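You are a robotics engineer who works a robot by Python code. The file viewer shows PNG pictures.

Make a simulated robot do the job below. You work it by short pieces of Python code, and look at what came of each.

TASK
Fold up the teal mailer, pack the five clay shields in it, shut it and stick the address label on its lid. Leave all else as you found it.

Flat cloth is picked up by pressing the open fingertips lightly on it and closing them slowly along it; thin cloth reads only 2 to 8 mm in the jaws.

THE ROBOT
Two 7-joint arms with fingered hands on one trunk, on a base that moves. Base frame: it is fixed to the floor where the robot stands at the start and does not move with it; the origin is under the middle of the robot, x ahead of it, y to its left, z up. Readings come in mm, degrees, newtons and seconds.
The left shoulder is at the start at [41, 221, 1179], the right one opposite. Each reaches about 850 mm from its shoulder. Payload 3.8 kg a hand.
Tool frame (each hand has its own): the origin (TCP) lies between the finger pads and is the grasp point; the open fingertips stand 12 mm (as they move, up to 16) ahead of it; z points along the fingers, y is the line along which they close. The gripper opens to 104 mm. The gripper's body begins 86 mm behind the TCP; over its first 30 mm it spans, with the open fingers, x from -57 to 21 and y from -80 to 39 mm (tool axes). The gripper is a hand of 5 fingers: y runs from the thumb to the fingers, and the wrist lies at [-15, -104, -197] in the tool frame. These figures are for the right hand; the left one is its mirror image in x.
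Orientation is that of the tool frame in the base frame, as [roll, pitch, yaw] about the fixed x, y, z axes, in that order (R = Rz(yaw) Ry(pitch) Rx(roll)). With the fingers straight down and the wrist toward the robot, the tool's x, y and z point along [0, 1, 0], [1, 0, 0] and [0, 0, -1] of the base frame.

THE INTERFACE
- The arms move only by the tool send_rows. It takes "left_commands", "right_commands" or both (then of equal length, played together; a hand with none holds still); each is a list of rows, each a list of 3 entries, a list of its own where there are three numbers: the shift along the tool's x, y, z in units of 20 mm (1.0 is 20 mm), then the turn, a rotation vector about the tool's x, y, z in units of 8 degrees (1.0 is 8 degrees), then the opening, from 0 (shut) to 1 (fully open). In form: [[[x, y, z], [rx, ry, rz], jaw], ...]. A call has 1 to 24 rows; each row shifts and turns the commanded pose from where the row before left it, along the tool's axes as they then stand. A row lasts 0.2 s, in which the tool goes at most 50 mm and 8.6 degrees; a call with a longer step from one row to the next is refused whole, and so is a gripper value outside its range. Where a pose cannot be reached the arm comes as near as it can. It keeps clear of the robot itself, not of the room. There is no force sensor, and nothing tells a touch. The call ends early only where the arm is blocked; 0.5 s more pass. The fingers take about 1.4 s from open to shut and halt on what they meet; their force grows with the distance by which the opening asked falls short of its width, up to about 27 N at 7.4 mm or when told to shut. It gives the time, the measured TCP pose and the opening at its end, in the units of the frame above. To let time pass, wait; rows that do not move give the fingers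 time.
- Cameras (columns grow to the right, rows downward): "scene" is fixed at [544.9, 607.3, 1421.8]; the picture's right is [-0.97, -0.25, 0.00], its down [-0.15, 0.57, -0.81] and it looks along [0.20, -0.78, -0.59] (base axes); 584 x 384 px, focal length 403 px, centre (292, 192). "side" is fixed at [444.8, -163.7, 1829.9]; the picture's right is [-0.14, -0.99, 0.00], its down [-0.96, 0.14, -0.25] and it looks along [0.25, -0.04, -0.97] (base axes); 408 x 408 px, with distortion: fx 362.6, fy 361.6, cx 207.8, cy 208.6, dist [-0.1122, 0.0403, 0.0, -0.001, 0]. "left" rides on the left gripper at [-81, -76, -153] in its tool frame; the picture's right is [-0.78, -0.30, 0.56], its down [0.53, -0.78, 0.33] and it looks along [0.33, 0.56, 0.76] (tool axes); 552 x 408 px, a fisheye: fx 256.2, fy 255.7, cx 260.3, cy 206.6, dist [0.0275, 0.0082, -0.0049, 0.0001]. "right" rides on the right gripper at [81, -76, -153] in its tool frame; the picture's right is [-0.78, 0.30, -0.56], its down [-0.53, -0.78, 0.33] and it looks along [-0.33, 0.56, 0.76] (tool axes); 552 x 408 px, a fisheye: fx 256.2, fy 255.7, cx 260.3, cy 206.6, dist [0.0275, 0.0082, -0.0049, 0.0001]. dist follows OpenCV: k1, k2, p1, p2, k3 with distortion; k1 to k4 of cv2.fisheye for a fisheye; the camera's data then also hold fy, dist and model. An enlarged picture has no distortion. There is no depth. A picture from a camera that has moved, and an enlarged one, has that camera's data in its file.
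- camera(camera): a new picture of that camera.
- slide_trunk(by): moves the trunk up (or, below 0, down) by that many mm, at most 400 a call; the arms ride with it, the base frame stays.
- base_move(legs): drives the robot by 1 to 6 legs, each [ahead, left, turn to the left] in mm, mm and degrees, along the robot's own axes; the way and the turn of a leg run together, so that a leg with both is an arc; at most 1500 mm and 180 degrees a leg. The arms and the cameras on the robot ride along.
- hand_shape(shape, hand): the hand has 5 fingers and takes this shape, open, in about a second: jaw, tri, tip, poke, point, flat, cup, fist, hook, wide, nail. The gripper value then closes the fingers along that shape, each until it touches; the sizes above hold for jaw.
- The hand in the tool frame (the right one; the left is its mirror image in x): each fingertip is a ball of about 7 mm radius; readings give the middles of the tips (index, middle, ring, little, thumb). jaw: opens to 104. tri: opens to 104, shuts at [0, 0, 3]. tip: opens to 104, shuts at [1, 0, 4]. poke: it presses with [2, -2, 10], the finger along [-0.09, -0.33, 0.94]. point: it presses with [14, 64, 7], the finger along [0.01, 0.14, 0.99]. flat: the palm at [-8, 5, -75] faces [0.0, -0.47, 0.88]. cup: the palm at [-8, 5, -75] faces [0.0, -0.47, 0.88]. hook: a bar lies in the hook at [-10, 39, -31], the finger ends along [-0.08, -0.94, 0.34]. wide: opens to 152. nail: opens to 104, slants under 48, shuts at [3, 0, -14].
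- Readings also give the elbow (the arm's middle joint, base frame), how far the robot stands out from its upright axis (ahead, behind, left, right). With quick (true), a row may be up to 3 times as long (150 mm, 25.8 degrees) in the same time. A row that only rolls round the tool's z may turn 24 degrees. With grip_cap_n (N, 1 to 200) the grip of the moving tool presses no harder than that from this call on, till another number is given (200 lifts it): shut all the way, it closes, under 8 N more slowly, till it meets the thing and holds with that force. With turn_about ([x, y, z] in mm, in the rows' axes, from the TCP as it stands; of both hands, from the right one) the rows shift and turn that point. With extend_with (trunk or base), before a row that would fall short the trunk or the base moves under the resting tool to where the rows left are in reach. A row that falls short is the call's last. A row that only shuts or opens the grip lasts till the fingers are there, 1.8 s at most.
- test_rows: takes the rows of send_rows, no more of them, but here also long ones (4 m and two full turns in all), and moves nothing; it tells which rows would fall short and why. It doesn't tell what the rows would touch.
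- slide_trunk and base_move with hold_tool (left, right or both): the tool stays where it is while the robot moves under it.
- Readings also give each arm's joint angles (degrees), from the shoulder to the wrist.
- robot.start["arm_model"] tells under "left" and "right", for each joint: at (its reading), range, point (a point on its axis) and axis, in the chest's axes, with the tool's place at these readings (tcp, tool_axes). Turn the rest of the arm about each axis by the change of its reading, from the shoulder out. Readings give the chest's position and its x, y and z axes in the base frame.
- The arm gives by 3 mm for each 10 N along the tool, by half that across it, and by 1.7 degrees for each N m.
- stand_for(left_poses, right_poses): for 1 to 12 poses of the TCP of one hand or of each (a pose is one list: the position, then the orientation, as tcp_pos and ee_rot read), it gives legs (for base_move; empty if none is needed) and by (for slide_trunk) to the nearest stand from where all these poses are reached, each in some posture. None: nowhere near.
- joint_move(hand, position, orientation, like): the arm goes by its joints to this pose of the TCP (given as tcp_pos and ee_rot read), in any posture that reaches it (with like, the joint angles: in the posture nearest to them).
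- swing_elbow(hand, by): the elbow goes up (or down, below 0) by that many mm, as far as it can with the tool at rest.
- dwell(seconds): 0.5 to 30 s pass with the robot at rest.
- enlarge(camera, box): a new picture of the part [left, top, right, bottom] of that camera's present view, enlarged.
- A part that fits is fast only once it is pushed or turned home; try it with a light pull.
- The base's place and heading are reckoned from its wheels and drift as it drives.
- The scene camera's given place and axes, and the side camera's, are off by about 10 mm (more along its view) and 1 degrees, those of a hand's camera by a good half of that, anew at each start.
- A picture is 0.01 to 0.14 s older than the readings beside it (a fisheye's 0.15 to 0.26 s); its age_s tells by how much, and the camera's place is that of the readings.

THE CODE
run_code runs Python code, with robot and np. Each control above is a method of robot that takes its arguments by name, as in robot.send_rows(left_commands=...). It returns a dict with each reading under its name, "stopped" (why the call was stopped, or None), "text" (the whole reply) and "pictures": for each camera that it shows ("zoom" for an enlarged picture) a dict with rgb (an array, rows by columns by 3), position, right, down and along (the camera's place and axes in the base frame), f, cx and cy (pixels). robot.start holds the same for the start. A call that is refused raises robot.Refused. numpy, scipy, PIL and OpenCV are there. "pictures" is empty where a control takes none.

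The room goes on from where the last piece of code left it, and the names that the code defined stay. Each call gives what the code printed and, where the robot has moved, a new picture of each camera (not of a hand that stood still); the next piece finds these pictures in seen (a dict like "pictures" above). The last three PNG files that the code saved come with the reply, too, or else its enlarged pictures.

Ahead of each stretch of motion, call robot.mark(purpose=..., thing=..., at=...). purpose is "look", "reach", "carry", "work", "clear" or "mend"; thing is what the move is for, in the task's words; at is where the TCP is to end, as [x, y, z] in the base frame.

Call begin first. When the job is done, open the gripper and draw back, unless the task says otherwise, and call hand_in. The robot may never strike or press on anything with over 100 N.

Request:
begin()

```text
The code runs in /workdir/runs/start0.
t: 0.0
left_tcp_pos: [595.3, 24.8, 989.8]
left_ee_rot: [-180.0, 0.0, 90.0]
left_finger_gap: 103.6
left_shape: jaw
left_fingertips: [[-5.3, 58.1, 2.2], [11.2, 58.6, 4.2], [27.4, 60.3, 0.6], [43.2, 56.7, -19.0], [-0.9, -59.1, 2.0]]
left_joint angles: [60.6, 8.7, -41.0, 88.6, 17.9, -96.3, 40.5]
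left_elbow: [290.5, 248.1, 1025.2]
right_tcp_pos: [422.8, -420.0, 999.1]
right_ee_rot: [-179.9, 0.0, 89.9]
right_finger_gap: 103.6
right_shape: jaw
right_fingertips: [[5.9, 57.5, 2.5], [-11.1, 58.8, 4.4], [-28.5, 58.4, 0.1], [-43.3, 56.6, -19.5], [-0.3, -59.4, 2.5]]
right_joint angles: [0.6, 51.4, 31.7, 122.7, 57.7, -91.0, 8.4]
right_elbow: [48.3, -458.2, 1009.8]
trunk travel left (down, up): [-255.0, 202.0]
robot x, y, heading: [-2.5, -2.7, -0.1]
stands out: [672.0, 316.0, 317.0, 529.0]
chest position: [1.5, 0.6, 1182.9]
chest axes: [[0.9941, 0.0, -0.1081], [0.0, 1.0, 0.0001], [0.1081, -0.0001, 0.9941]]
at 0 s; pictures: scene, right, left, side
```

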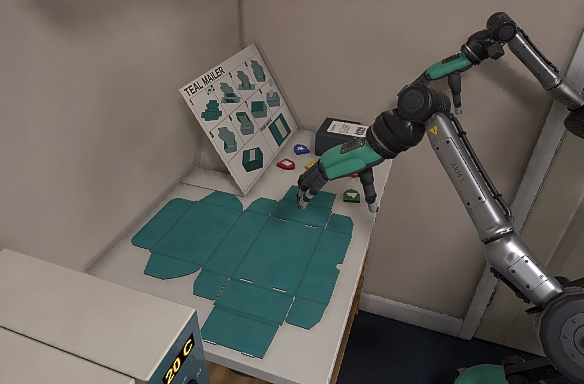

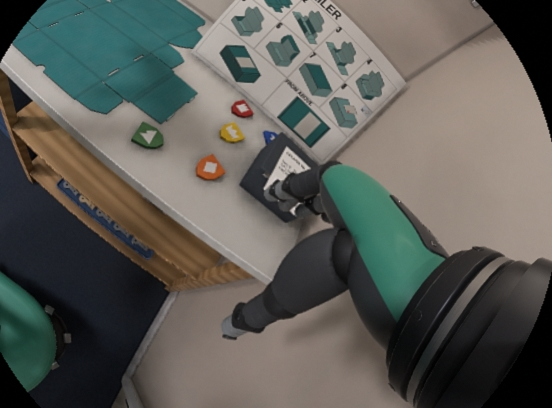

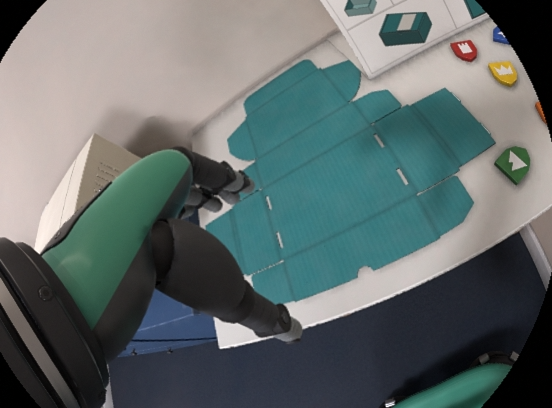

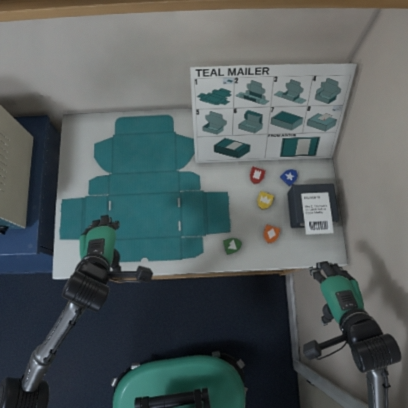

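```python
from PIL import Image
import cv2
def save(p,name,scale=1):
    im=Image.fromarray(p['rgb'] if isinstance(p,dict) else p)
    if scale!=1: im=im.resize((int(im.width*scale),int(im.height*scale)),Image.LANCZOS)
    im.save(name)
r=robot.enlarge(camera='side',box=[185,55,365,170]); z=r['pictures']['zoom']; print(z['rgb'].shape, {k:v for k,v in z.items() if k!='rgb'}); save(z,'a.png')
r=robot.enlarge(camera='scene',box=[170,35,310,200]); z=r['pictures']['zoom']; save(z,'b.png')
r=robot.enlarge(camera='side',box=[50,100,240,290]); z=r['pictures']['zoom']; save(z,'c.png')
print(robot.start.keys()); print(robot.start['arm_model'])
print({k:{kk:vv for kk,vv in v.items() if kk!='rgb'} for k,v in robot.start['pictures'].items()})
```

```text
(408, 408, 3) {'position': array([ 444.8, -163.7, 1829.9]), 'right': array([-0.1401, -0.9901,  0.    ]), 'down': array([-0.9584,  0.1356, -0.2511]), 'along': array([ 0.2487, -0.0352, -0.968 ]), 'f': 791.3, 'cx': 50.6, 'cy': 421.1, 'age_s': 0.08}
dict_keys(['stopped', 'text', 't', 'left_tcp_pos', 'left_ee_rot', 'left_finger_gap', 'left_shape', 'left_fingertips', 'left_joint angles', 'left_elbow', 'right_tcp_pos', 'right_ee_rot', 'right_finger_gap', 'right_shape', 'right_fingertips', 'right_joint angles', 'right_elbow', 'trunk travel left (down, up)', 'robot x, y, heading', 'stands out', 'chest position', 'chest axes', 'pictures', 'arm_model'])
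{'left': {'at': [60.58, 8.69, -41.03, 88.63, 17.85, -96.25, 40.49], 'range': [[-66.0, 170.0], [-23.0, 147.0], [-147.0, 147.0], [2.0, 144.0], [-164.0, 164.0], [-115.0, 115.0], [-172.0, 172.0]], 'point': [[39.7, 152.2, 0.2], [39.7, 221.2, 0.2], [115.2, 234.5, -42.3], [304.7, 246.1, -123.5], [379.9, 183.4, -75.7], [486.4, 39.5, 57.4], [524.0, 39.5, 17.3]], 'axis': [[0.0, -1.0, 0.0001], [0.4909, 0.0001, 0.8712], [-0.8612, -0.151, 0.4853], [-0.223, -0.7457, -0.6278], [-0.4773, 0.6451, -0.5967], [-0.4729, -0.7609, -0.4443], [-0.6843, -0.0006, 0.7292]], 'slides': [False, False, False, False, False, False, False], 'tcp': [611.5, 24.6, -127.4], 'tool_axes': [[-0.0008, 1.0, 0.0], [0.9942, 0.0007, 0.1077], [0.1077, 0.0001, -0.9942]]}, 'right': {'at': [0.63, 51.45, 31.69, 122.66, 57.73, -91.02, 8.42], 'range': [[-66.0, 170.0], [-23.0, 147.0], [-147.0, 147.0], [2.0, 144.0], [-164.0, 164.0], [-115.0, 115.0], [-172.0, 172.0]], 'point': [[39.7, -152.0, 0.3], [39.7, -221.0, 0.3], [40.3, -289.5, -54.3], [66.8, -459.1, -169.3], [154.8, -468.4, -105.6], [312.9, -435.7, 48.3], [350.6, -435.7, 8.2]], 'axis': [[0.0, -1.0, 0.0001], [-0.9999, 0.0, -0.0112], [0.007, -0.7821, -0.6231], [-0.5327, -0.5302, 0.6596], [0.7087, 0.1465, 0.6901], [0.1067, -0.9892, 0.1004], [0.6847, -0.0001, -0.7288]], 'slides': [False, False, False, False, False, False, False], 'tcp': [438.1, -420.7, -136.5], 'tool_axes': [[0.0, 1.0, -0.0001], [0.9941, 0.0, 0.1082], [0.1082, -0.0001, -0.9941]]}}
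{'scene': {'position': array([ 544.9,  607.3, 1421.8]), 'right': array([-0.9689, -0.2473,  0.    ]), 'down': array([-0.1463,  0.5733, -0.8062]), 'along': array([ 0.1994, -0.7812, -0.5916]), 'f': 403.4, 'cx': 292.0, 'cy': 192.0, 'age_s': 0.069}, 'right': {'position': array([ 346.7, -338.8, 1153.4]), 'right': array([ 0.2965, -0.7766,  0.556 ]), 'down': array([-0.7778, -0.5342, -0.3312]), 'along': array([ 0.5542, -0.3342, -0.7623]), 'f': 256.2, 'cx': 260.3, 'cy': 206.6, 'fy': 255.7, 'dist': array([ 0.0275,  0.0082, -0.0049,  0.0001]), 'model': 'fisheye', 'age_s': 0.242}, 'left': {'position': array([ 519.7,  -57. , 1141.7]), 'right': array([-0.2959, -0.7752, -0.5582]), 'down': array([-0.7773,  0.535 , -0.3309]), 'along': array([ 0.5552,  0.336 , -0.7609]), 'f': 256.2, 'cx': 260.3, 'cy': 206.6, 'fy': 255.7, 'dist': array([ 0.0275,  0.0082, -0.0049,  0.0001]), 'model': 'fisheye', 'age_s': 0.197}, 'side': {'position': array([ 444.8, -163.7, 1829.9]), 'right': array([-0.1401, -0.9901,  0.    ]), 'down': array([-0.9584,  0.1356, -0.2511]), 'along': array([ 0.2487, -0.0352, -0.968 ]), 'f': 362.6, 'cx': 207.8, 'cy': 208.6, 'fy': 361.6, 'dist': array([-0.1122,  0.0403,  0.    , -0.001 ,  0.    ]), 'model': 'radial', 'age_s': 0.08}}
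at 0 s; pictures: a.png, b.png, c.png
```

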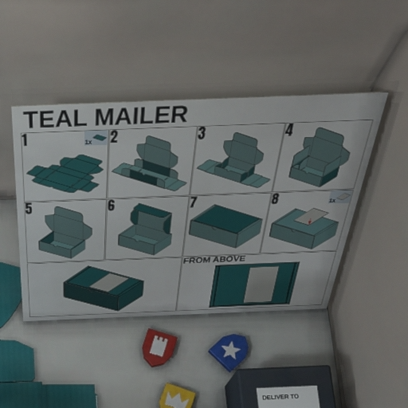

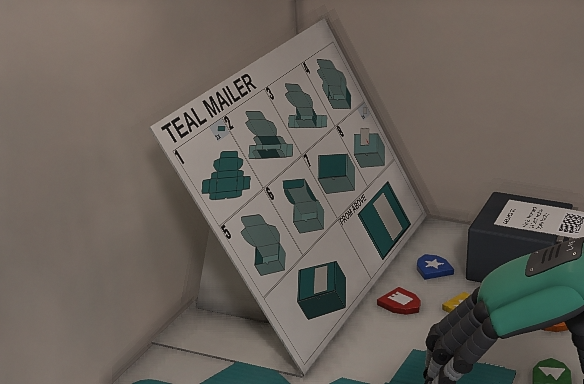

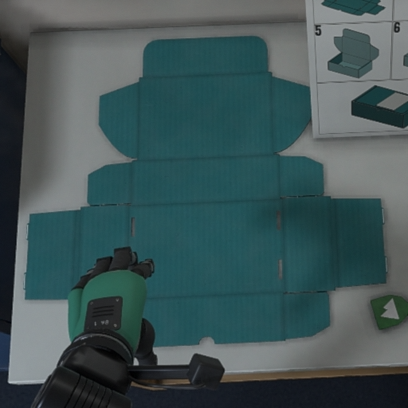

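```python
def zoom(cam,box):
    return robot.enlarge(camera=cam,box=box)['pictures']['zoom']
def grid(ims,n):
    rows=[np.hstack(ims[i:i+n]) for i in range(0,len(ims),n)]
    return np.vstack(rows)
ims=[zoom('side',b)['rgb'] for b in ([192,70,238,116],[230,70,276,116],[268,68,314,114],[306,68,352,114],[192,100,238,146],[230,100,276,146],[268,98,314,144],[302,98,348,144])]
save(grid(ims[:4],2),'a.png',1.3); save(grid(ims[4:],2),'b.png',1.3)
ims=[zoom('side',b)['rgb'] for b in ([205,125,260,180],[272,120,327,175],[215,160,285,230],[278,170,348,240])]
save(grid(ims,2),'c.png',1.3)
```

```text
at 0 s; pictures: a.png, b.png, c.png
```

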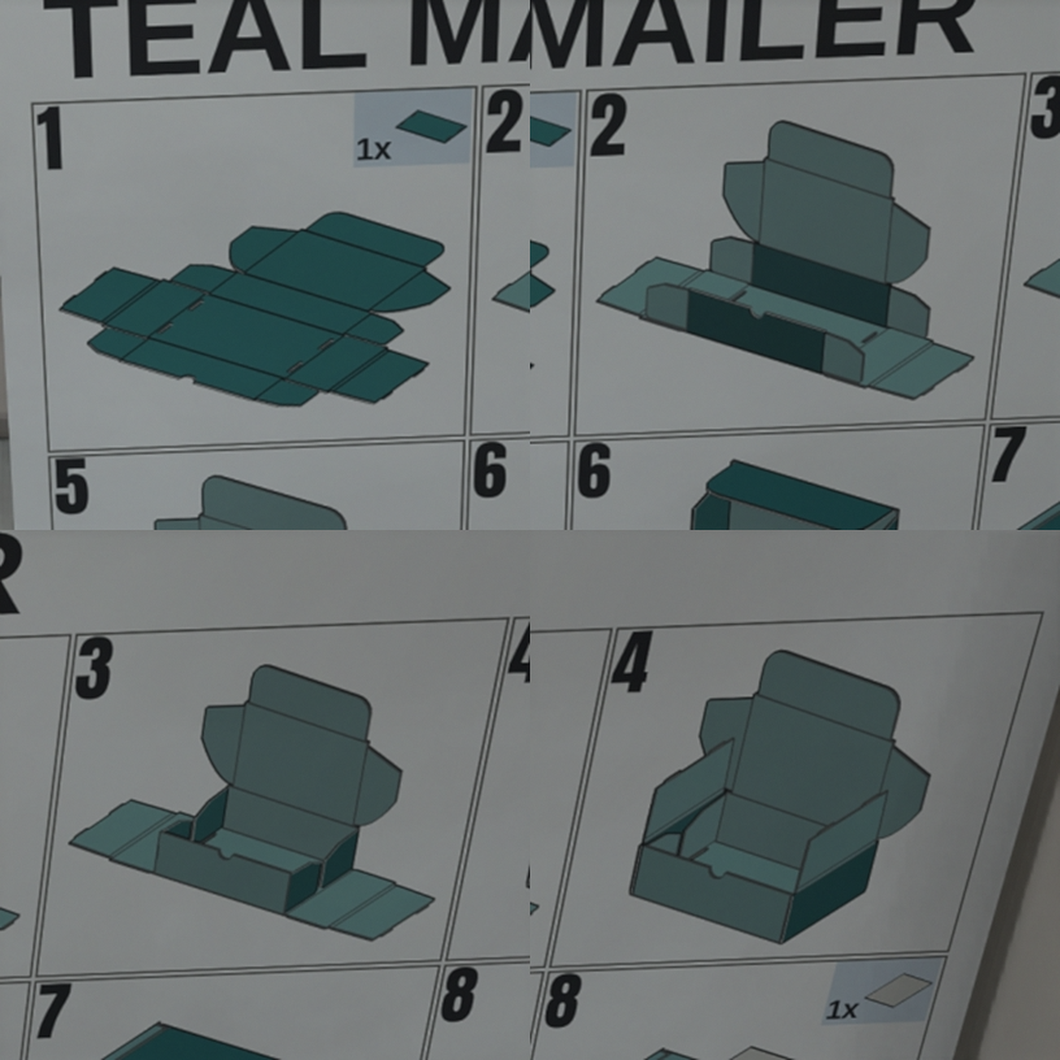

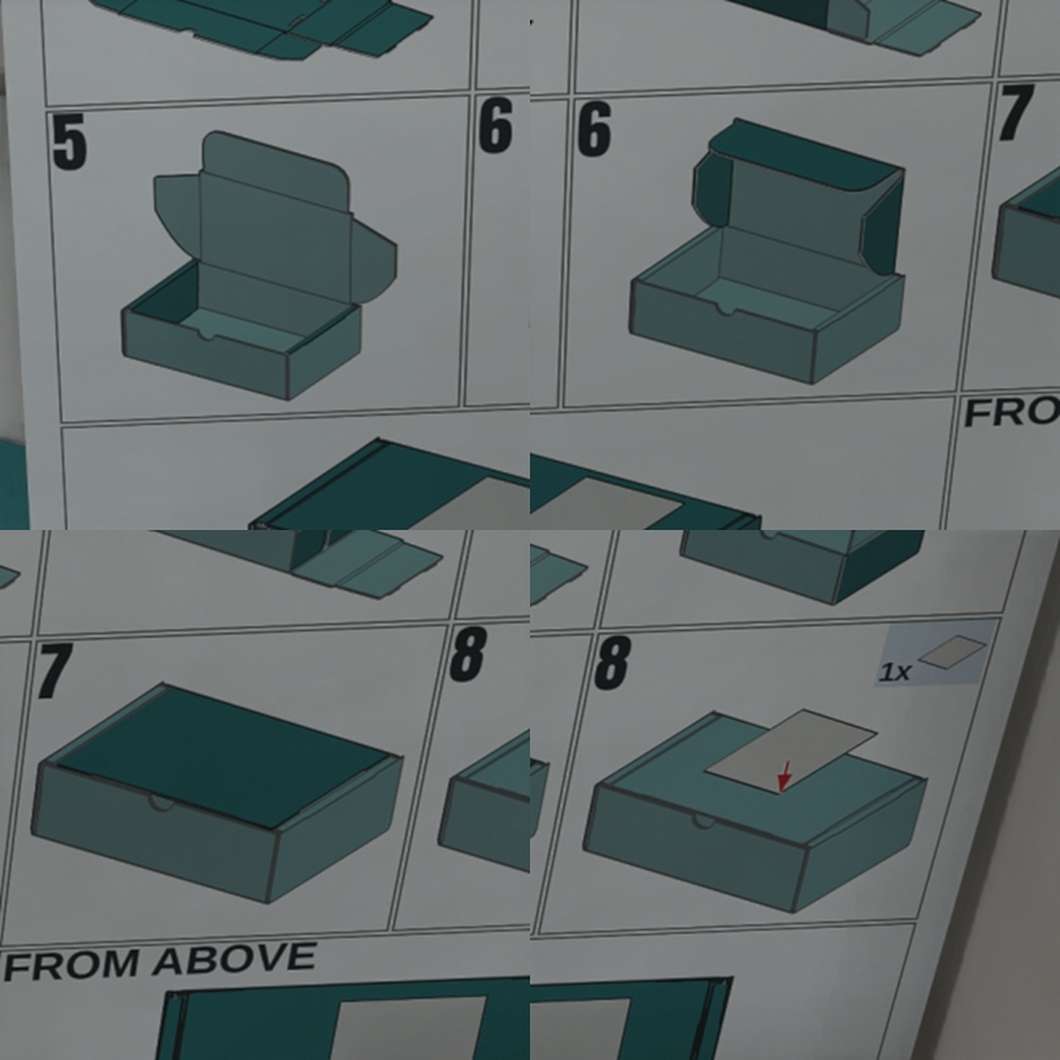

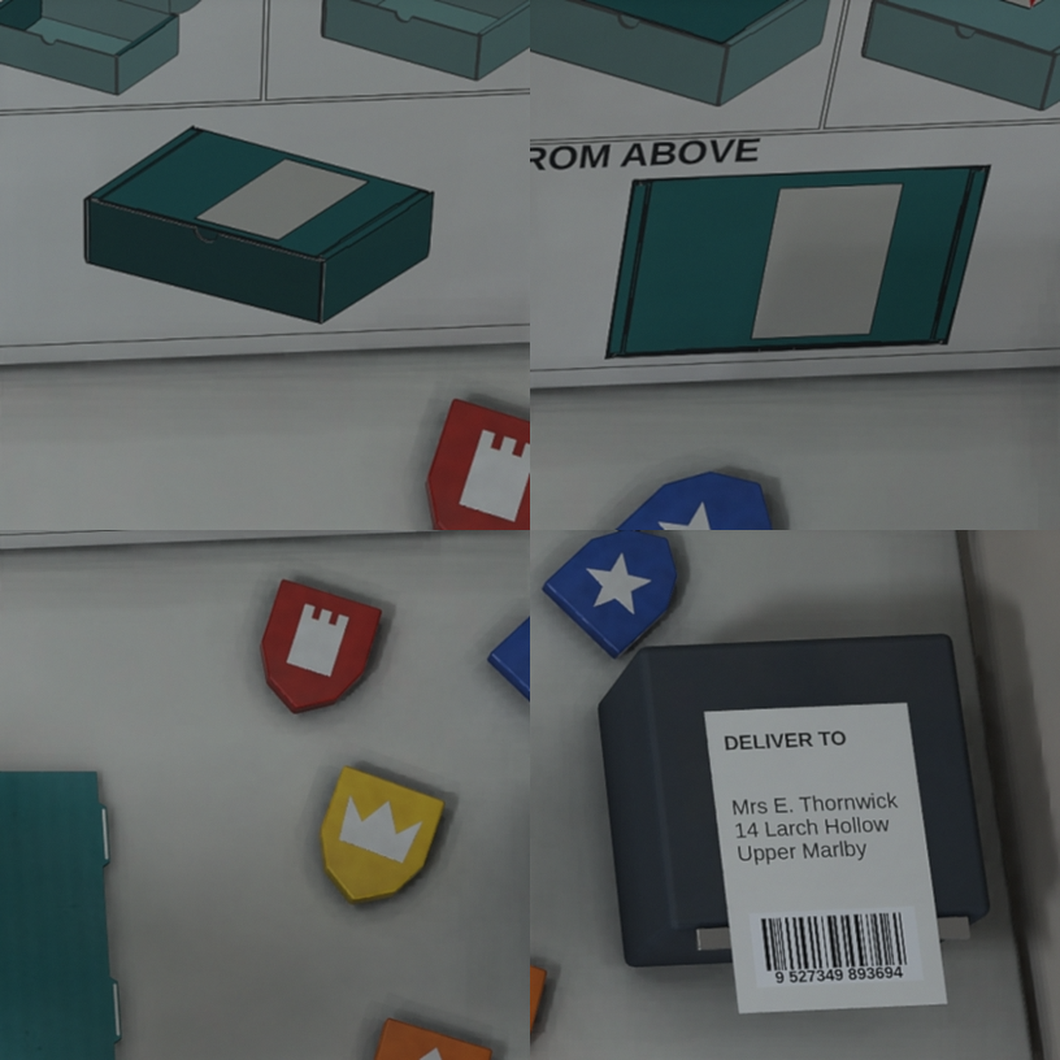

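```python
S0={}
S0['scene1']=zoom('scene',[125,180,365,338]); save(S0['scene1'],'a.png',2)
S0['scene2']=zoom('scene',[180,240,365,362]); save(S0['scene2'],'b.png',2)
S0['left1']=zoom('left',[190,50,500,310]); save(S0['left1'],'c.png',2)
for k,v in S0.items(): print(k,v['rgb'].shape,{kk:vv for kk,vv in v.items() if kk!='rgb'})
```

```text
scene1 (384, 584, 3) {'position': array([ 544.9,  607.3, 1421.8]), 'right': array([-0.9689, -0.2473,  0.    ]), 'down': array([-0.1463,  0.5733, -0.8062]), 'along': array([ 0.1994, -0.7812, -0.5916]), 'f': 980.5, 'cx': 406.2, 'cy': 29.2, 'age_s': 0.069}
scene2 (384, 584, 3) {'position': array([ 544.9,  607.3, 1421.8]), 'right': array([-0.9689, -0.2473,  0.    ]), 'down': array([-0.1463,  0.5733, -0.8062]), 'along': array([ 0.1994, -0.7812, -0.5916]), 'f': 1269.8, 'cx': 353.4, 'cy': -151.1, 'age_s': 0.069}
left1 (552, 552, 3) {'position': array([ 519.7,  -57. , 1141.7]), 'right': array([-0.2959, -0.7752, -0.5582]), 'down': array([-0.7773,  0.535 , -0.3309]), 'along': array([ 0.5552,  0.336 , -0.7609]), 'f': 293.1, 'cx': 93.3, 'cy': 337.5, 'age_s': 0.197}
at 0 s; pictures: a.png, b.png, c.png
```

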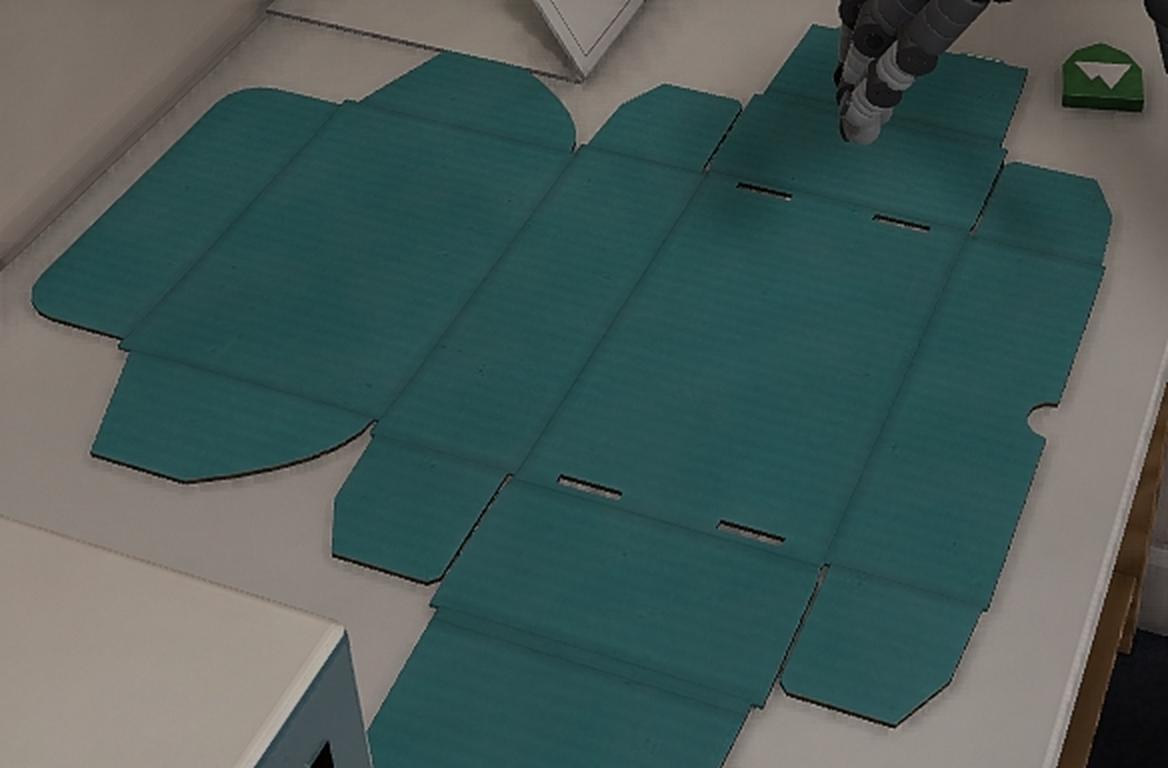

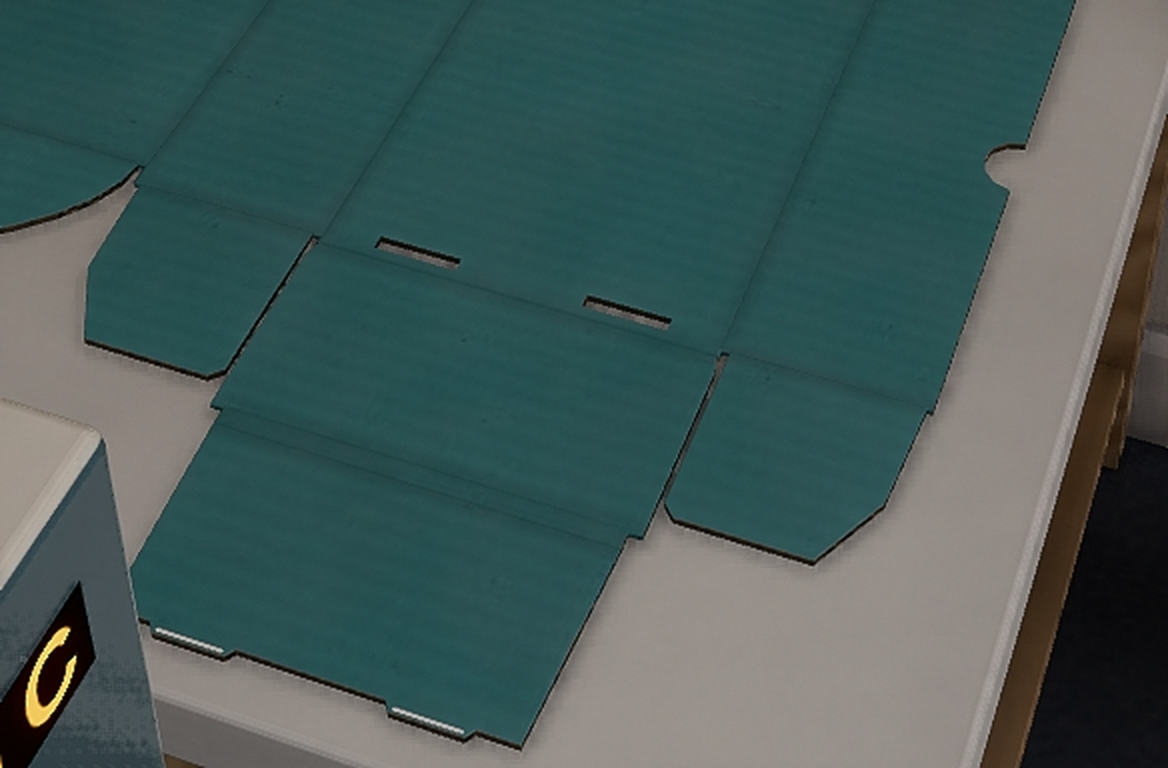

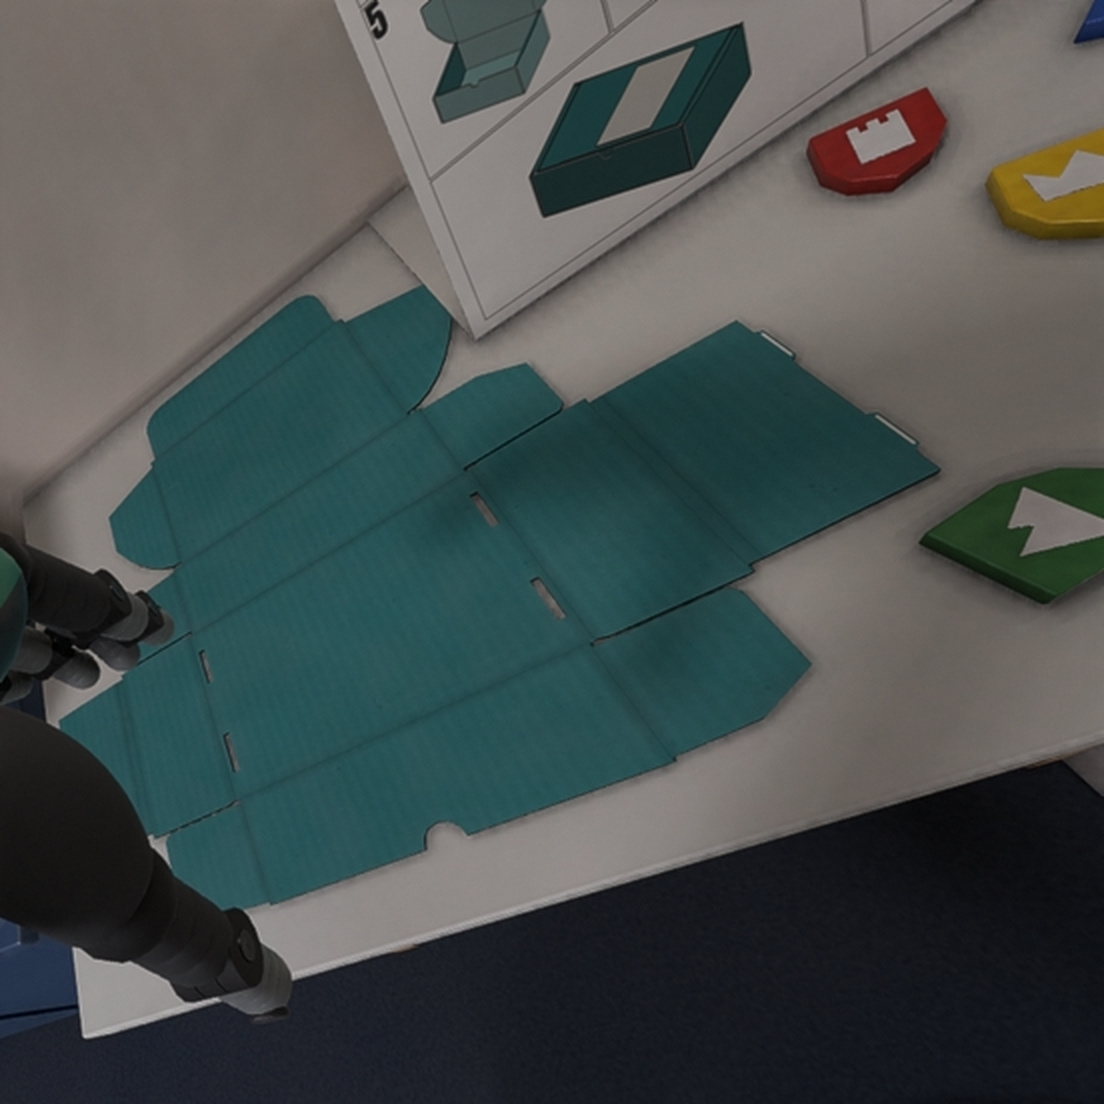

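```python
from scipy.spatial.transform import Rotation as Rot
from scipy.optimize import least_squares
def camR(p):
    M=np.array([p['right'],p['down'],p['along']],float).T
    u,_,vt=np.linalg.svd(M); return u@vt
def ray(p,u,v):
    fx=p['f']; fy=p.get('fy',fx)
    x=(u-p['cx'])/fx; y=(v-p['cy'])/fy
    m=p.get('model')
    if m=='fisheye':
        td=np.hypot(x,y); th=td; k=p['dist']
        for i in range(20): th=td/(1+k[0]*th**2+k[1]*th**4+k[2]*th**6+k[3]*th**8)
        d=np.array([x/td*np.sin(th),y/td*np.sin(th),np.cos(th)]) if td>1e-9 else np.array([0,0,1.])
    elif m=='radial':
        q=cv2.undistortPoints(np.array([[[x,y]]],float),np.eye(3),np.array(p['dist'],float))[0,0]; d=np.array([q[0],q[1],1])
    else: d=np.array([x,y,1.])
    d=camR(p)@d; return np.array(p['position'],float),d/np.linalg.norm(d)
def proj(p,P):
    P=np.atleast_2d(np.array(P,float)); c=(P-np.array(p['position']))@camR(p)
    fx=p['f']; fy=p.get('fy',fx); m=p.get('model')
    if m=='fisheye':
        r=np.hypot(c[:,0],c[:,1])+1e-12; th=np.arctan2(r,c[:,2]); k=p['dist']
        td=th*(1+k[0]*th**2+k[1]*th**4+k[2]*th**6+k[3]*th**8); x=c[:,0]/r*td; y=c[:,1]/r*td
    else:
        x=c[:,0]/c[:,2]; y=c[:,1]/c[:,2]
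        if m=='radial':
            k1,k2,p1,p2,k3=p['dist']; r2=x*x+y*y; s=1+k1*r2+k2*r2**2+k3*r2**3
            x,y=x*s+2*p1*x*y+p2*(r2+2*x*x), y*s+p1*(r2+2*y*y)+2*p2*x*y
    return np.stack([x*fx+p['cx'],y*fy+p['cy']],1)
def tri(rays):
    A=np.zeros((3,3)); b=np.zeros(3)
    for o,d in rays:
        M=np.eye(3)-np.outer(d,d); A+=M; b+=M@o
    P=np.linalg.solve(A,b)
    return P,[float(np.linalg.norm(np.cross(P-o,d))) for o,d in rays]
def onz(p,u,v,z):
    o,d=ray(p,u,v); return o+d*(z-o[2])/d[2]
np.set_printoptions(precision=1,suppress=True,linewidth=160)
pairs={'sRB':((764,191),(484,509)),'sRF':((901,223),(548,598)),'sLB':((590,487),(206,666)),'sLF':((751,532),(231,751)),
'cRB':((706,171),(466,468)),'cRF':((973,233),(594,644)),'cLB':((511,475),(190,633)),'cLF':((826,565),(237,802)),'iRB':((813,25),(738,320)),'iRF':((1027,69),(941,468))}
for k,(a,b) in pairs.items():
    print(k,*tri([ray(S0['scene1'],a[0]/2,a[1]/2),ray(S0['left1'],b[0]/2,b[1]/2)]))
S0['side1']=zoom('side',[55,105,145,195]);S0['side2']=zoom('side',[140,105,230,195]);S0['side3']=zoom('side',[55,185,145,275]);S0['side4']=zoom('side',[145,185,235,275])
save(grid([S0['side%d'%i]['rgb'] for i in (1,2,3,4)],2),'a.png',1.5)
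S0['right1']=zoom('right',[10,0,220,150]); save(S0['right1'],'b.png',2)
S0['right2']=zoom('right',[120,80,340,240]); save(S0['right2'],'c.png',2)
```

```text
sRB [ 762.3 -138.   769.4] [2.0069551196139965, 2.006955119614177]
sRF [ 687.3 -131.9  767. ] [0.0325268323201169, 0.03252683231997021]
sLB [777.2  83.4 782. ] [1.1974622293870696, 1.1974622293868196]
sLF [703.3  90.4 781.8] [0.15683141935240227, 0.15683141935233202]
cRB [ 796.7 -146.3  770.5] [3.253395335922051, 3.253395335922031]
cRF [ 650.  -133.8  766.2] [0.6430237265833425, 0.6430237265832206]
cLB [812.7  85.3 782.6] [1.9639336499780389, 1.9639336499777844]
cLF [667.9 100.2 782.4] [0.758885659664834, 0.7588856596648001]
iRB [ 780.6 -308.6  756.3] [3.9823199037188886, 3.9823199037189507]
iRF [ 649.5 -302.8  748.1] [0.07581564060687729, 0.07581564060664683]
at 0 s; pictures: a.png, b.png, c.png
```

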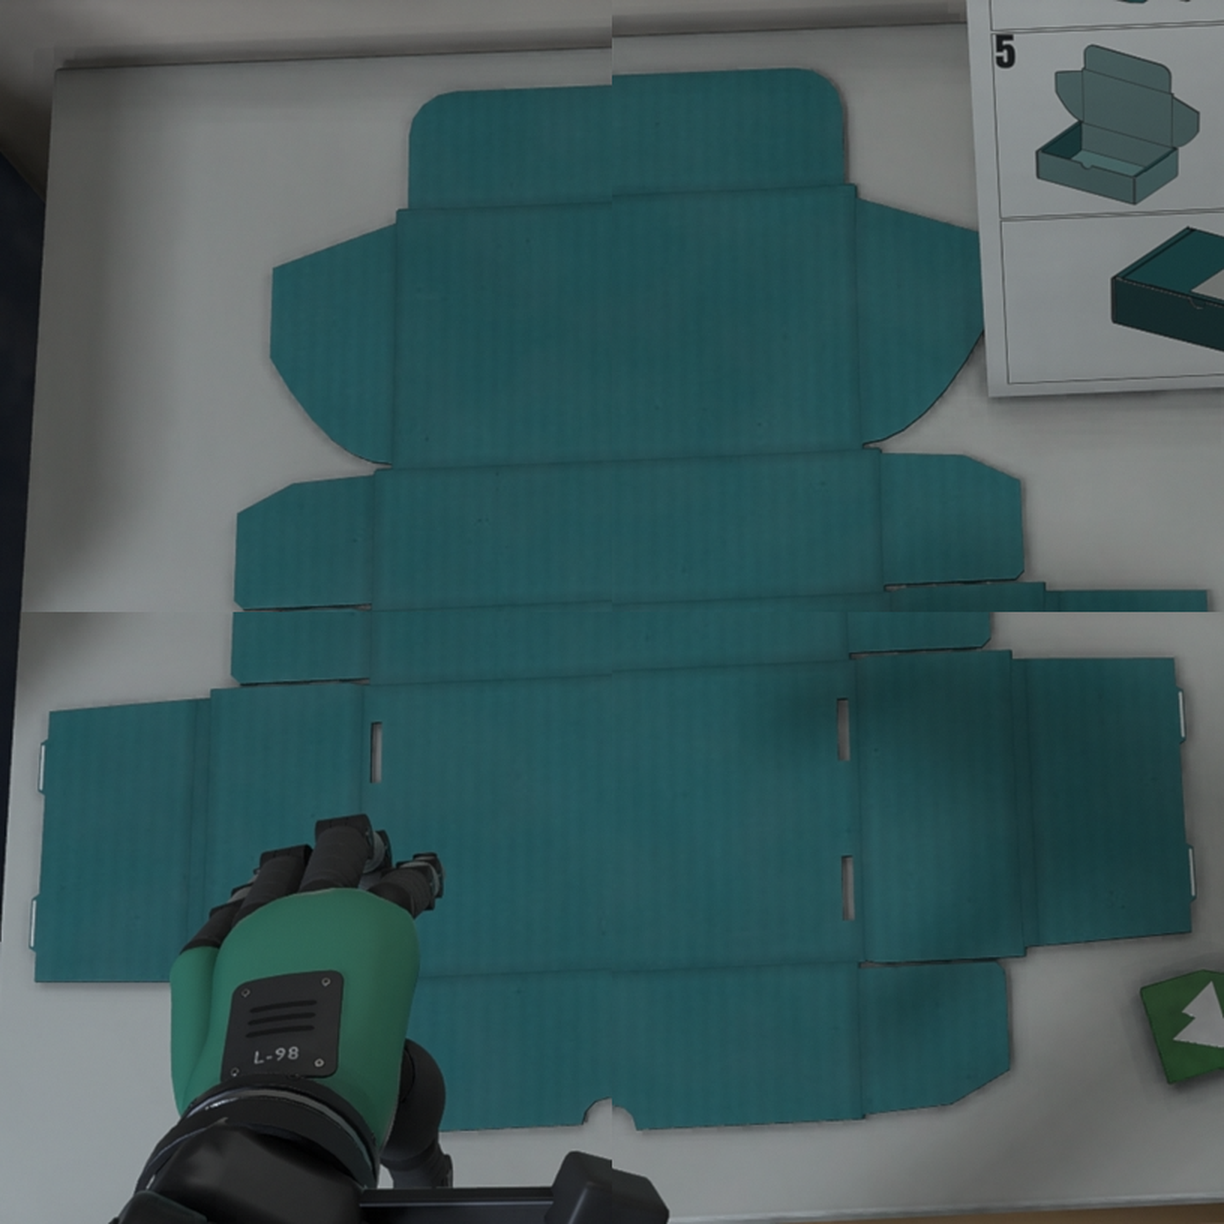

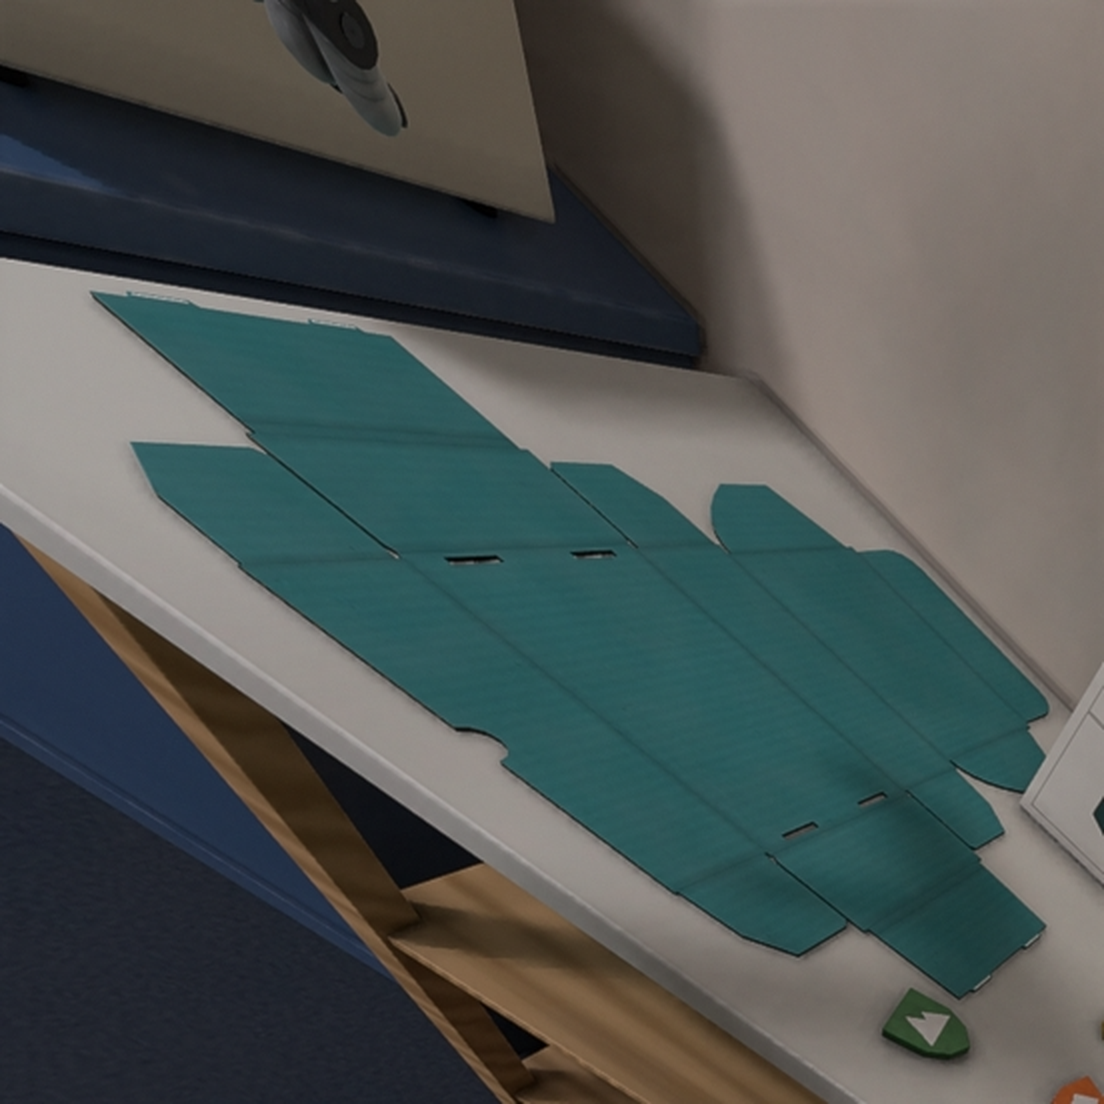

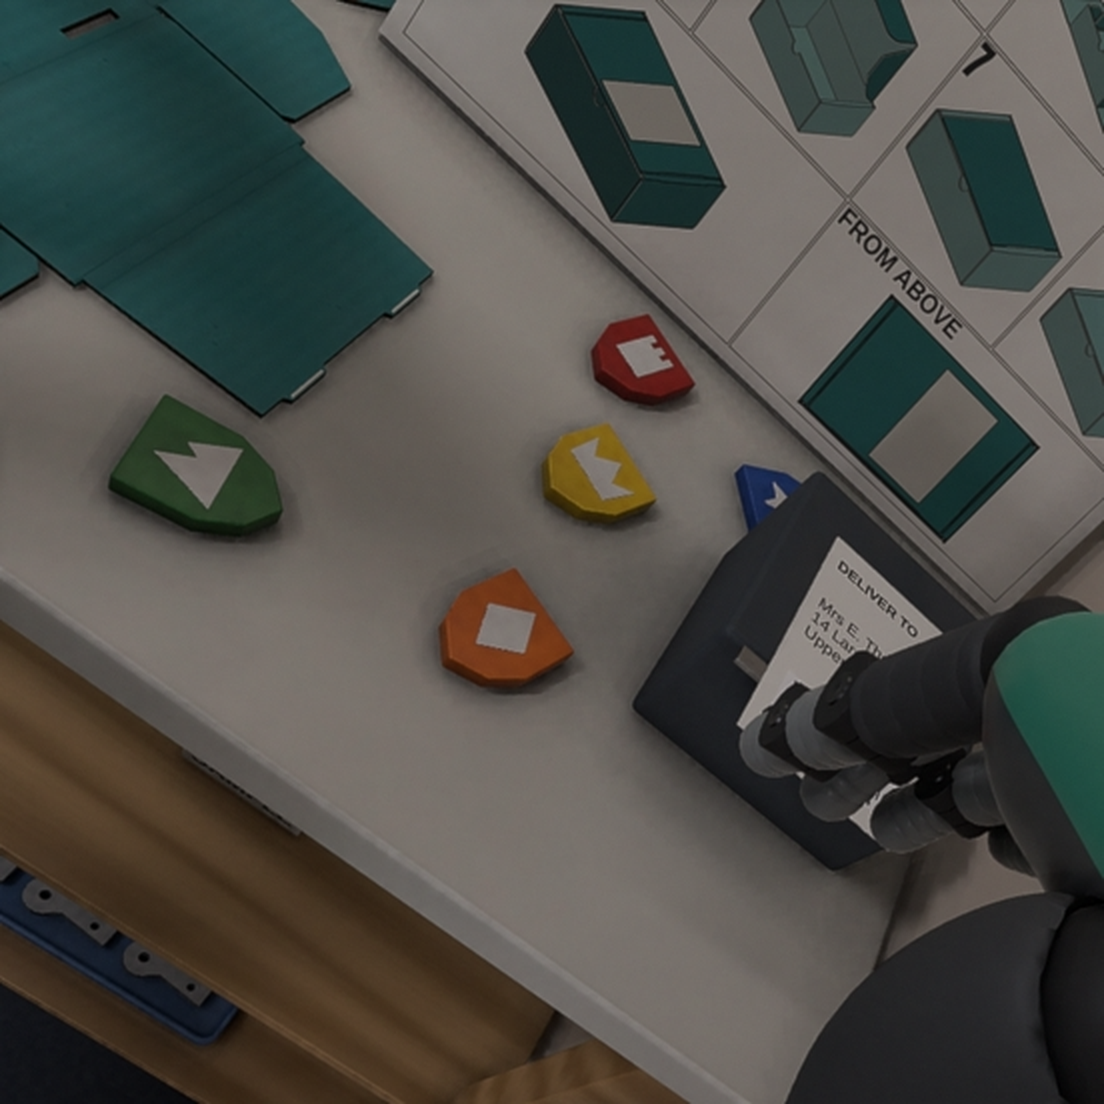

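```python
obs=[]
def add(pic,sc,off,d):
    for k,(u,v) in d.items(): obs.append((pic,k,(u-off[0])/sc,(v-off[1])/sc))
add('side1',1.5,(0,0),dict(eLB=(238,514),lidL=(397,210),wL=(273,268)))
add('side2',1.5,(612,0),dict(eRB=(1020,480),lidR=(856,184)))
add('side3',1.5,(0,612),dict(sLB=(376,752),iLB=(50,712),iLF=(35,981),nL=(583,1124)))
add('side4',1.5,(612,612),dict(sRB=(843,729),sRF=(848,888),iRB=(1174,658),iRF=(1191,932),eRF=(1011,1069),nR=(637,1129),fR=(866,1118)))
add('scene1',2,(0,0),dict(sRB=(764,191),sRF=(901,223),sLB=(590,487),sLF=(751,532),iRB=(813,25),iRF=(1027,69),eRB=(665,84),eLB=(333,553),lidL=(118,346),lidR=(345,101),wL=(91,453),eRF=(1098,179),eLF=(894,723),nL=(1046,438),nR=(1059,403),fR=(1105,267),fL=(988,610)))
add('scene2',2,(0,0),dict(iLF=(521,745),eLF=(814,560),eLB=(85,340),sLB=(418,252),sLF=(627,312)))
add('left1',2,(0,0),dict(sRB=(484,509),sRF=(548,598),sLB=(206,666),sLF=(231,751),iRB=(738,320),iRF=(941,468),eRB=(527,363),lidR=(338,321),eRF=(811,662),nL=(426,849),nR=(468,834),fR=(676,761),fL=(271,904),wL=(109,518),iLB=(60,720)))
add('right1',2,(0,0),dict(iLF=(91,292),iLB=(391,336),eLF=(132,442),sLF=(473,560),sLB=(594,554),sRF=(800,830),sRB=(872,798),iRF=(959,996),iRB=(1045,926),eRF=(800,954),eLB=(612,464),wL=(766,485),lidL=(852,547),nL=(455,729),nR=(501,763),eRB=(1003,831)))
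add('right2',2,(0,0),dict(iRB=(433,271),iRF=(260,413),sRB=(89,23),eRB=(350,88)))
cams=['side','scene','left','right']
def corr(p,c):
    q=dict(p); R=camR(p); q['position']=np.array(p['position'])+R@c[:3]
    R2=R@Rot.from_rotvec(np.radians(c[3:6])).as_matrix(); q['right'],q['down'],q['along']=R2.T; return q
names=sorted({o[1] for o in obs})
P0=np.array([onz(S0[[o for o in obs if o[1]==n][0][0]],*[o for o in obs if o[1]==n][0][2:],775)[:2] for n in names])
sig={'side':[7,7,12,.7,.7,.7],'scene':[7,7,12,.7,.7,.7],'left':[4,4,6,.4,.4,.4],'right':[4,4,6,.4,.4,.4]}
def res(x):
    C=x[:24].reshape(4,6); z=x[24]; P=x[25:].reshape(-1,2); r=[]
    pc={k:corr(v,C[cams.index(k[:-1])]) for k,v in S0.items()}
    for pic,n,u,v in obs:
        r+=list((proj(pc[pic],[*P[names.index(n)],z])[0]-[u,v])/0.7)
    for i,c in enumerate(cams): r+=list(C[i]/sig[c])
    return np.array(r)
s=least_squares(res,np.r_[np.zeros(24),775,P0.ravel()])
x=s.x; np.set_printoptions(precision=2); print(x[:24].reshape(4,6),x[24]); print(np.sqrt(np.mean(s.fun[:-24]**2)))
cov=np.linalg.inv(s.jac.T@s.jac); print(np.sqrt(np.diag(cov))[24:28])
for n,p in zip(names,x[25:].reshape(-1,2)): print(n,p)
CC={c:x[:24].reshape(4,6)[i] for i,c in enumerate(cams)}; ZT=x[24]
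```

```text
[[ 3.53 -0.11  2.58  0.17  0.13  0.06]
 [-2.26  2.47 15.13  0.99  0.9  -0.45]
 [-1.94  2.23  7.03 -0.12  0.13 -0.13]
 [ 3.26  0.85 -7.13  0.4  -0.22  0.17]] 800.9896457232239
0.5499148947246819
[4.98 4.94 4.21 3.47]
eLB [848.91 136.14]
eLF [617.55 157.6 ]
eRB [ 816.71 -199.27]
eRF [ 585.6  -177.65]
fL [593.33  97.86]
fR [ 573.41 -114.31]
iLB [801.63 221.27]
iLF [680.1  232.55]
iRB [ 754.23 -273.95]
iRF [ 632.8  -261.96]
lidL [990.8   52.25]
lidR [ 972.22 -142.77]
nL [584.46   2.46]
nR [582.35 -19.65]
sLB [762.26  77.9 ]
sLF [691.74  84.58]
sRB [ 742.74 -125.72]
sRF [ 672.3  -119.33]
wL [968.92 112.44]
at 0 s; pictures: none, as the robot has not moved
```

```python
ST=robot.start
def Rof(rpy): return Rot.from_euler('xyz',rpy,degrees=True).as_matrix()
def tips(st,h): return np.array(st[h+'_tcp_pos'])+np.array(st[h+'_fingertips'])@Rof(st[h+'_ee_rot']).T
def cz(cam,box):
    p=corr(zoom(cam,box),CC[cam]); return p
def around(cam,P,half,pic=None):
    p=corr((pic or ST['pictures'])[cam],CC[cam]); u,v=proj(p,P)[0]
    H,W=p['rgb'].shape[:2]; hy=half*H/W if cam=='scene' else half
    u=np.clip(u,half,W-half); v=np.clip(v,hy,H-hy)
    return cz(cam,[int(u-half),int(v-hy),int(u+half),int(v+hy)])
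def draw_tips(p,T,sc=1,col=(255,255,0)):
    im=cv2.resize(p['rgb'],None,fx=sc,fy=sc,interpolation=cv2.INTER_CUBIC)
    im=np.clip(im.astype(float)*1.5,0,255).astype(np.uint8)
    for P in T:
        u,v=proj(p,P)[0]*sc; r=7*p['f']/((P-p['position'])@p['along'])*sc
        cv2.circle(im,(int(u),int(v)),int(r),col,1)
    return im
TL=tips(ST,'left'); TR=tips(ST,'right'); print(TL,TR)
A=[around('scene',TL[1],35),around('scene',TL[4],35),around('scene',TR[1],35),around('scene',TR[4],35)]
save(grid([draw_tips(p,np.r_[TL,TR]) for p in A],2),'a.png')
B=[around('left',TL[0],50),around('left',TL[4],50),around('right',TR[0],50),around('right',TR[4],50)]
save(grid([draw_tips(p,np.r_[TL,TR]) for p in B],2),'b.png')
Cc=[around('side',TL[1],35),around('side',TR[1],35),around('side',TR[4],35),around('right',TL[4],40)]
save(grid([cv2.resize(draw_tips(p,np.r_[TL,TR],1.35),(552,552)) for p in Cc],2),'c.png')
```

```text
[[ 653.4   19.5  987.6]
 [ 653.9   36.   985.6]
 [ 655.6   52.2  989.2]
 [ 652.    68.  1008.8]
 [ 536.2   23.9  987.8]] [[ 480.31 -414.2   996.5 ]
 [ 481.57 -431.2   994.6 ]
 [ 481.15 -448.6   998.9 ]
 [ 479.36 -463.4  1018.5 ]
 [ 363.4  -420.2   996.7 ]]
Traceback (most recent call last):
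  File "code6", line 23, in <module>
    save(grid([draw_tips(p,np.r_[TL,TR]) for p in B],2),'b.png')
               ~~~~~~~~~^^^^^^^^^^^^^^^^
  File "code6", line 17, in draw_tips
    cv2.circle(im,(int(u),int(v)),int(r),col,1)
    ~~~~~~~~~~^^^^^^^^^^^^^^^^^^^^^^^^^^^^^^^^^
cv2.error: OpenCV(4.12.0) /io/opencv/modules/imgproc/src/drawing.cpp:1912: error: (-215:Assertion failed) radius >= 0 && thickness <= MAX_THICKNESS && 0 <= shift && shift <= XY_SHIFT in function 'circle'
at 0 s; pictures: a.png
```

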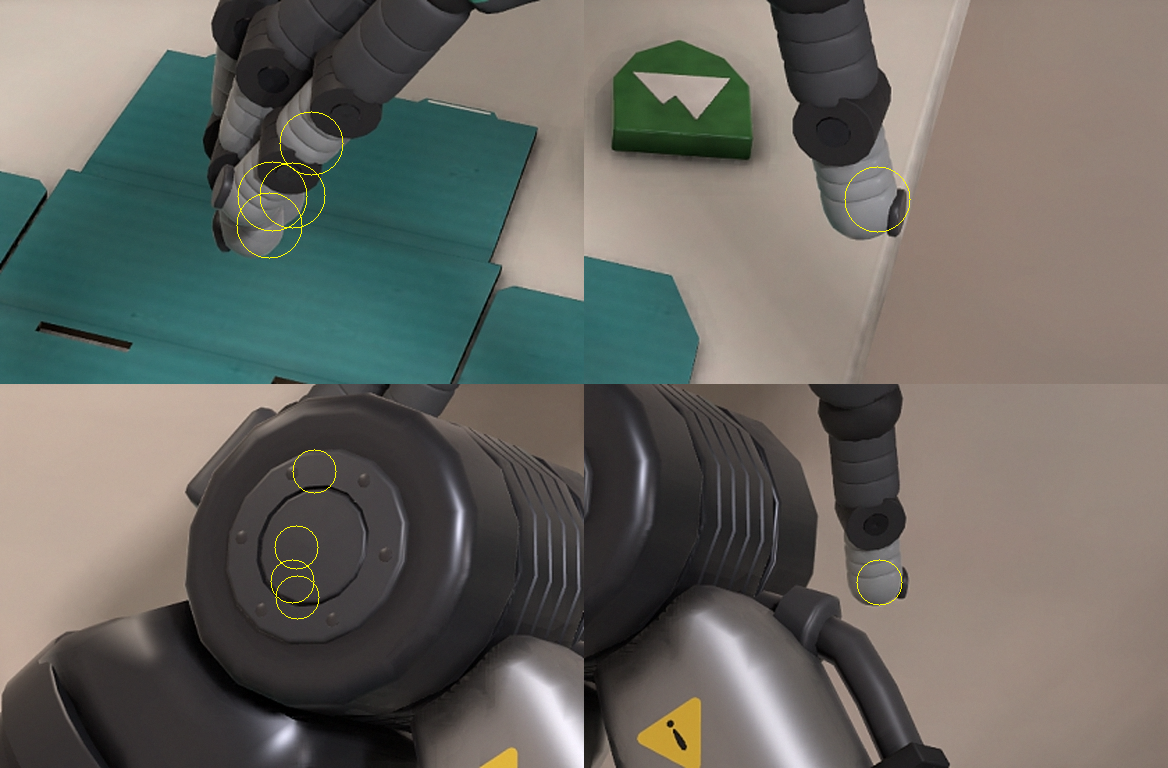

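```python
def draw_tips(p,T,sc=1,col=(255,255,0)):
    im=cv2.resize(p['rgb'],None,fx=sc,fy=sc,interpolation=cv2.INTER_CUBIC)
    im=np.clip(im.astype(float)*1.5,0,255).astype(np.uint8)
    for P in T:
        d=((P-p['position'])@p['along'])
        if d<20: continue
        u,v=proj(p,P)[0]*sc; r=7*p['f']/d*sc
        if abs(u)<5000 and abs(v)<5000: cv2.circle(im,(int(u),int(v)),int(r),col,1)
    return im
save(grid([draw_tips(p,np.r_[TL,TR]) for p in B],2),'b.png')
Cc=[around('side',TL[1],35),around('side',TR[1],35),around('side',TR[4],35),around('right',TL[4],40)]
save(grid([cv2.resize(draw_tips(p,np.r_[TL,TR],1.35),(552,552)) for p in Cc],2),'c.png')
```

```text
at 0 s; pictures: b.png, c.png
```

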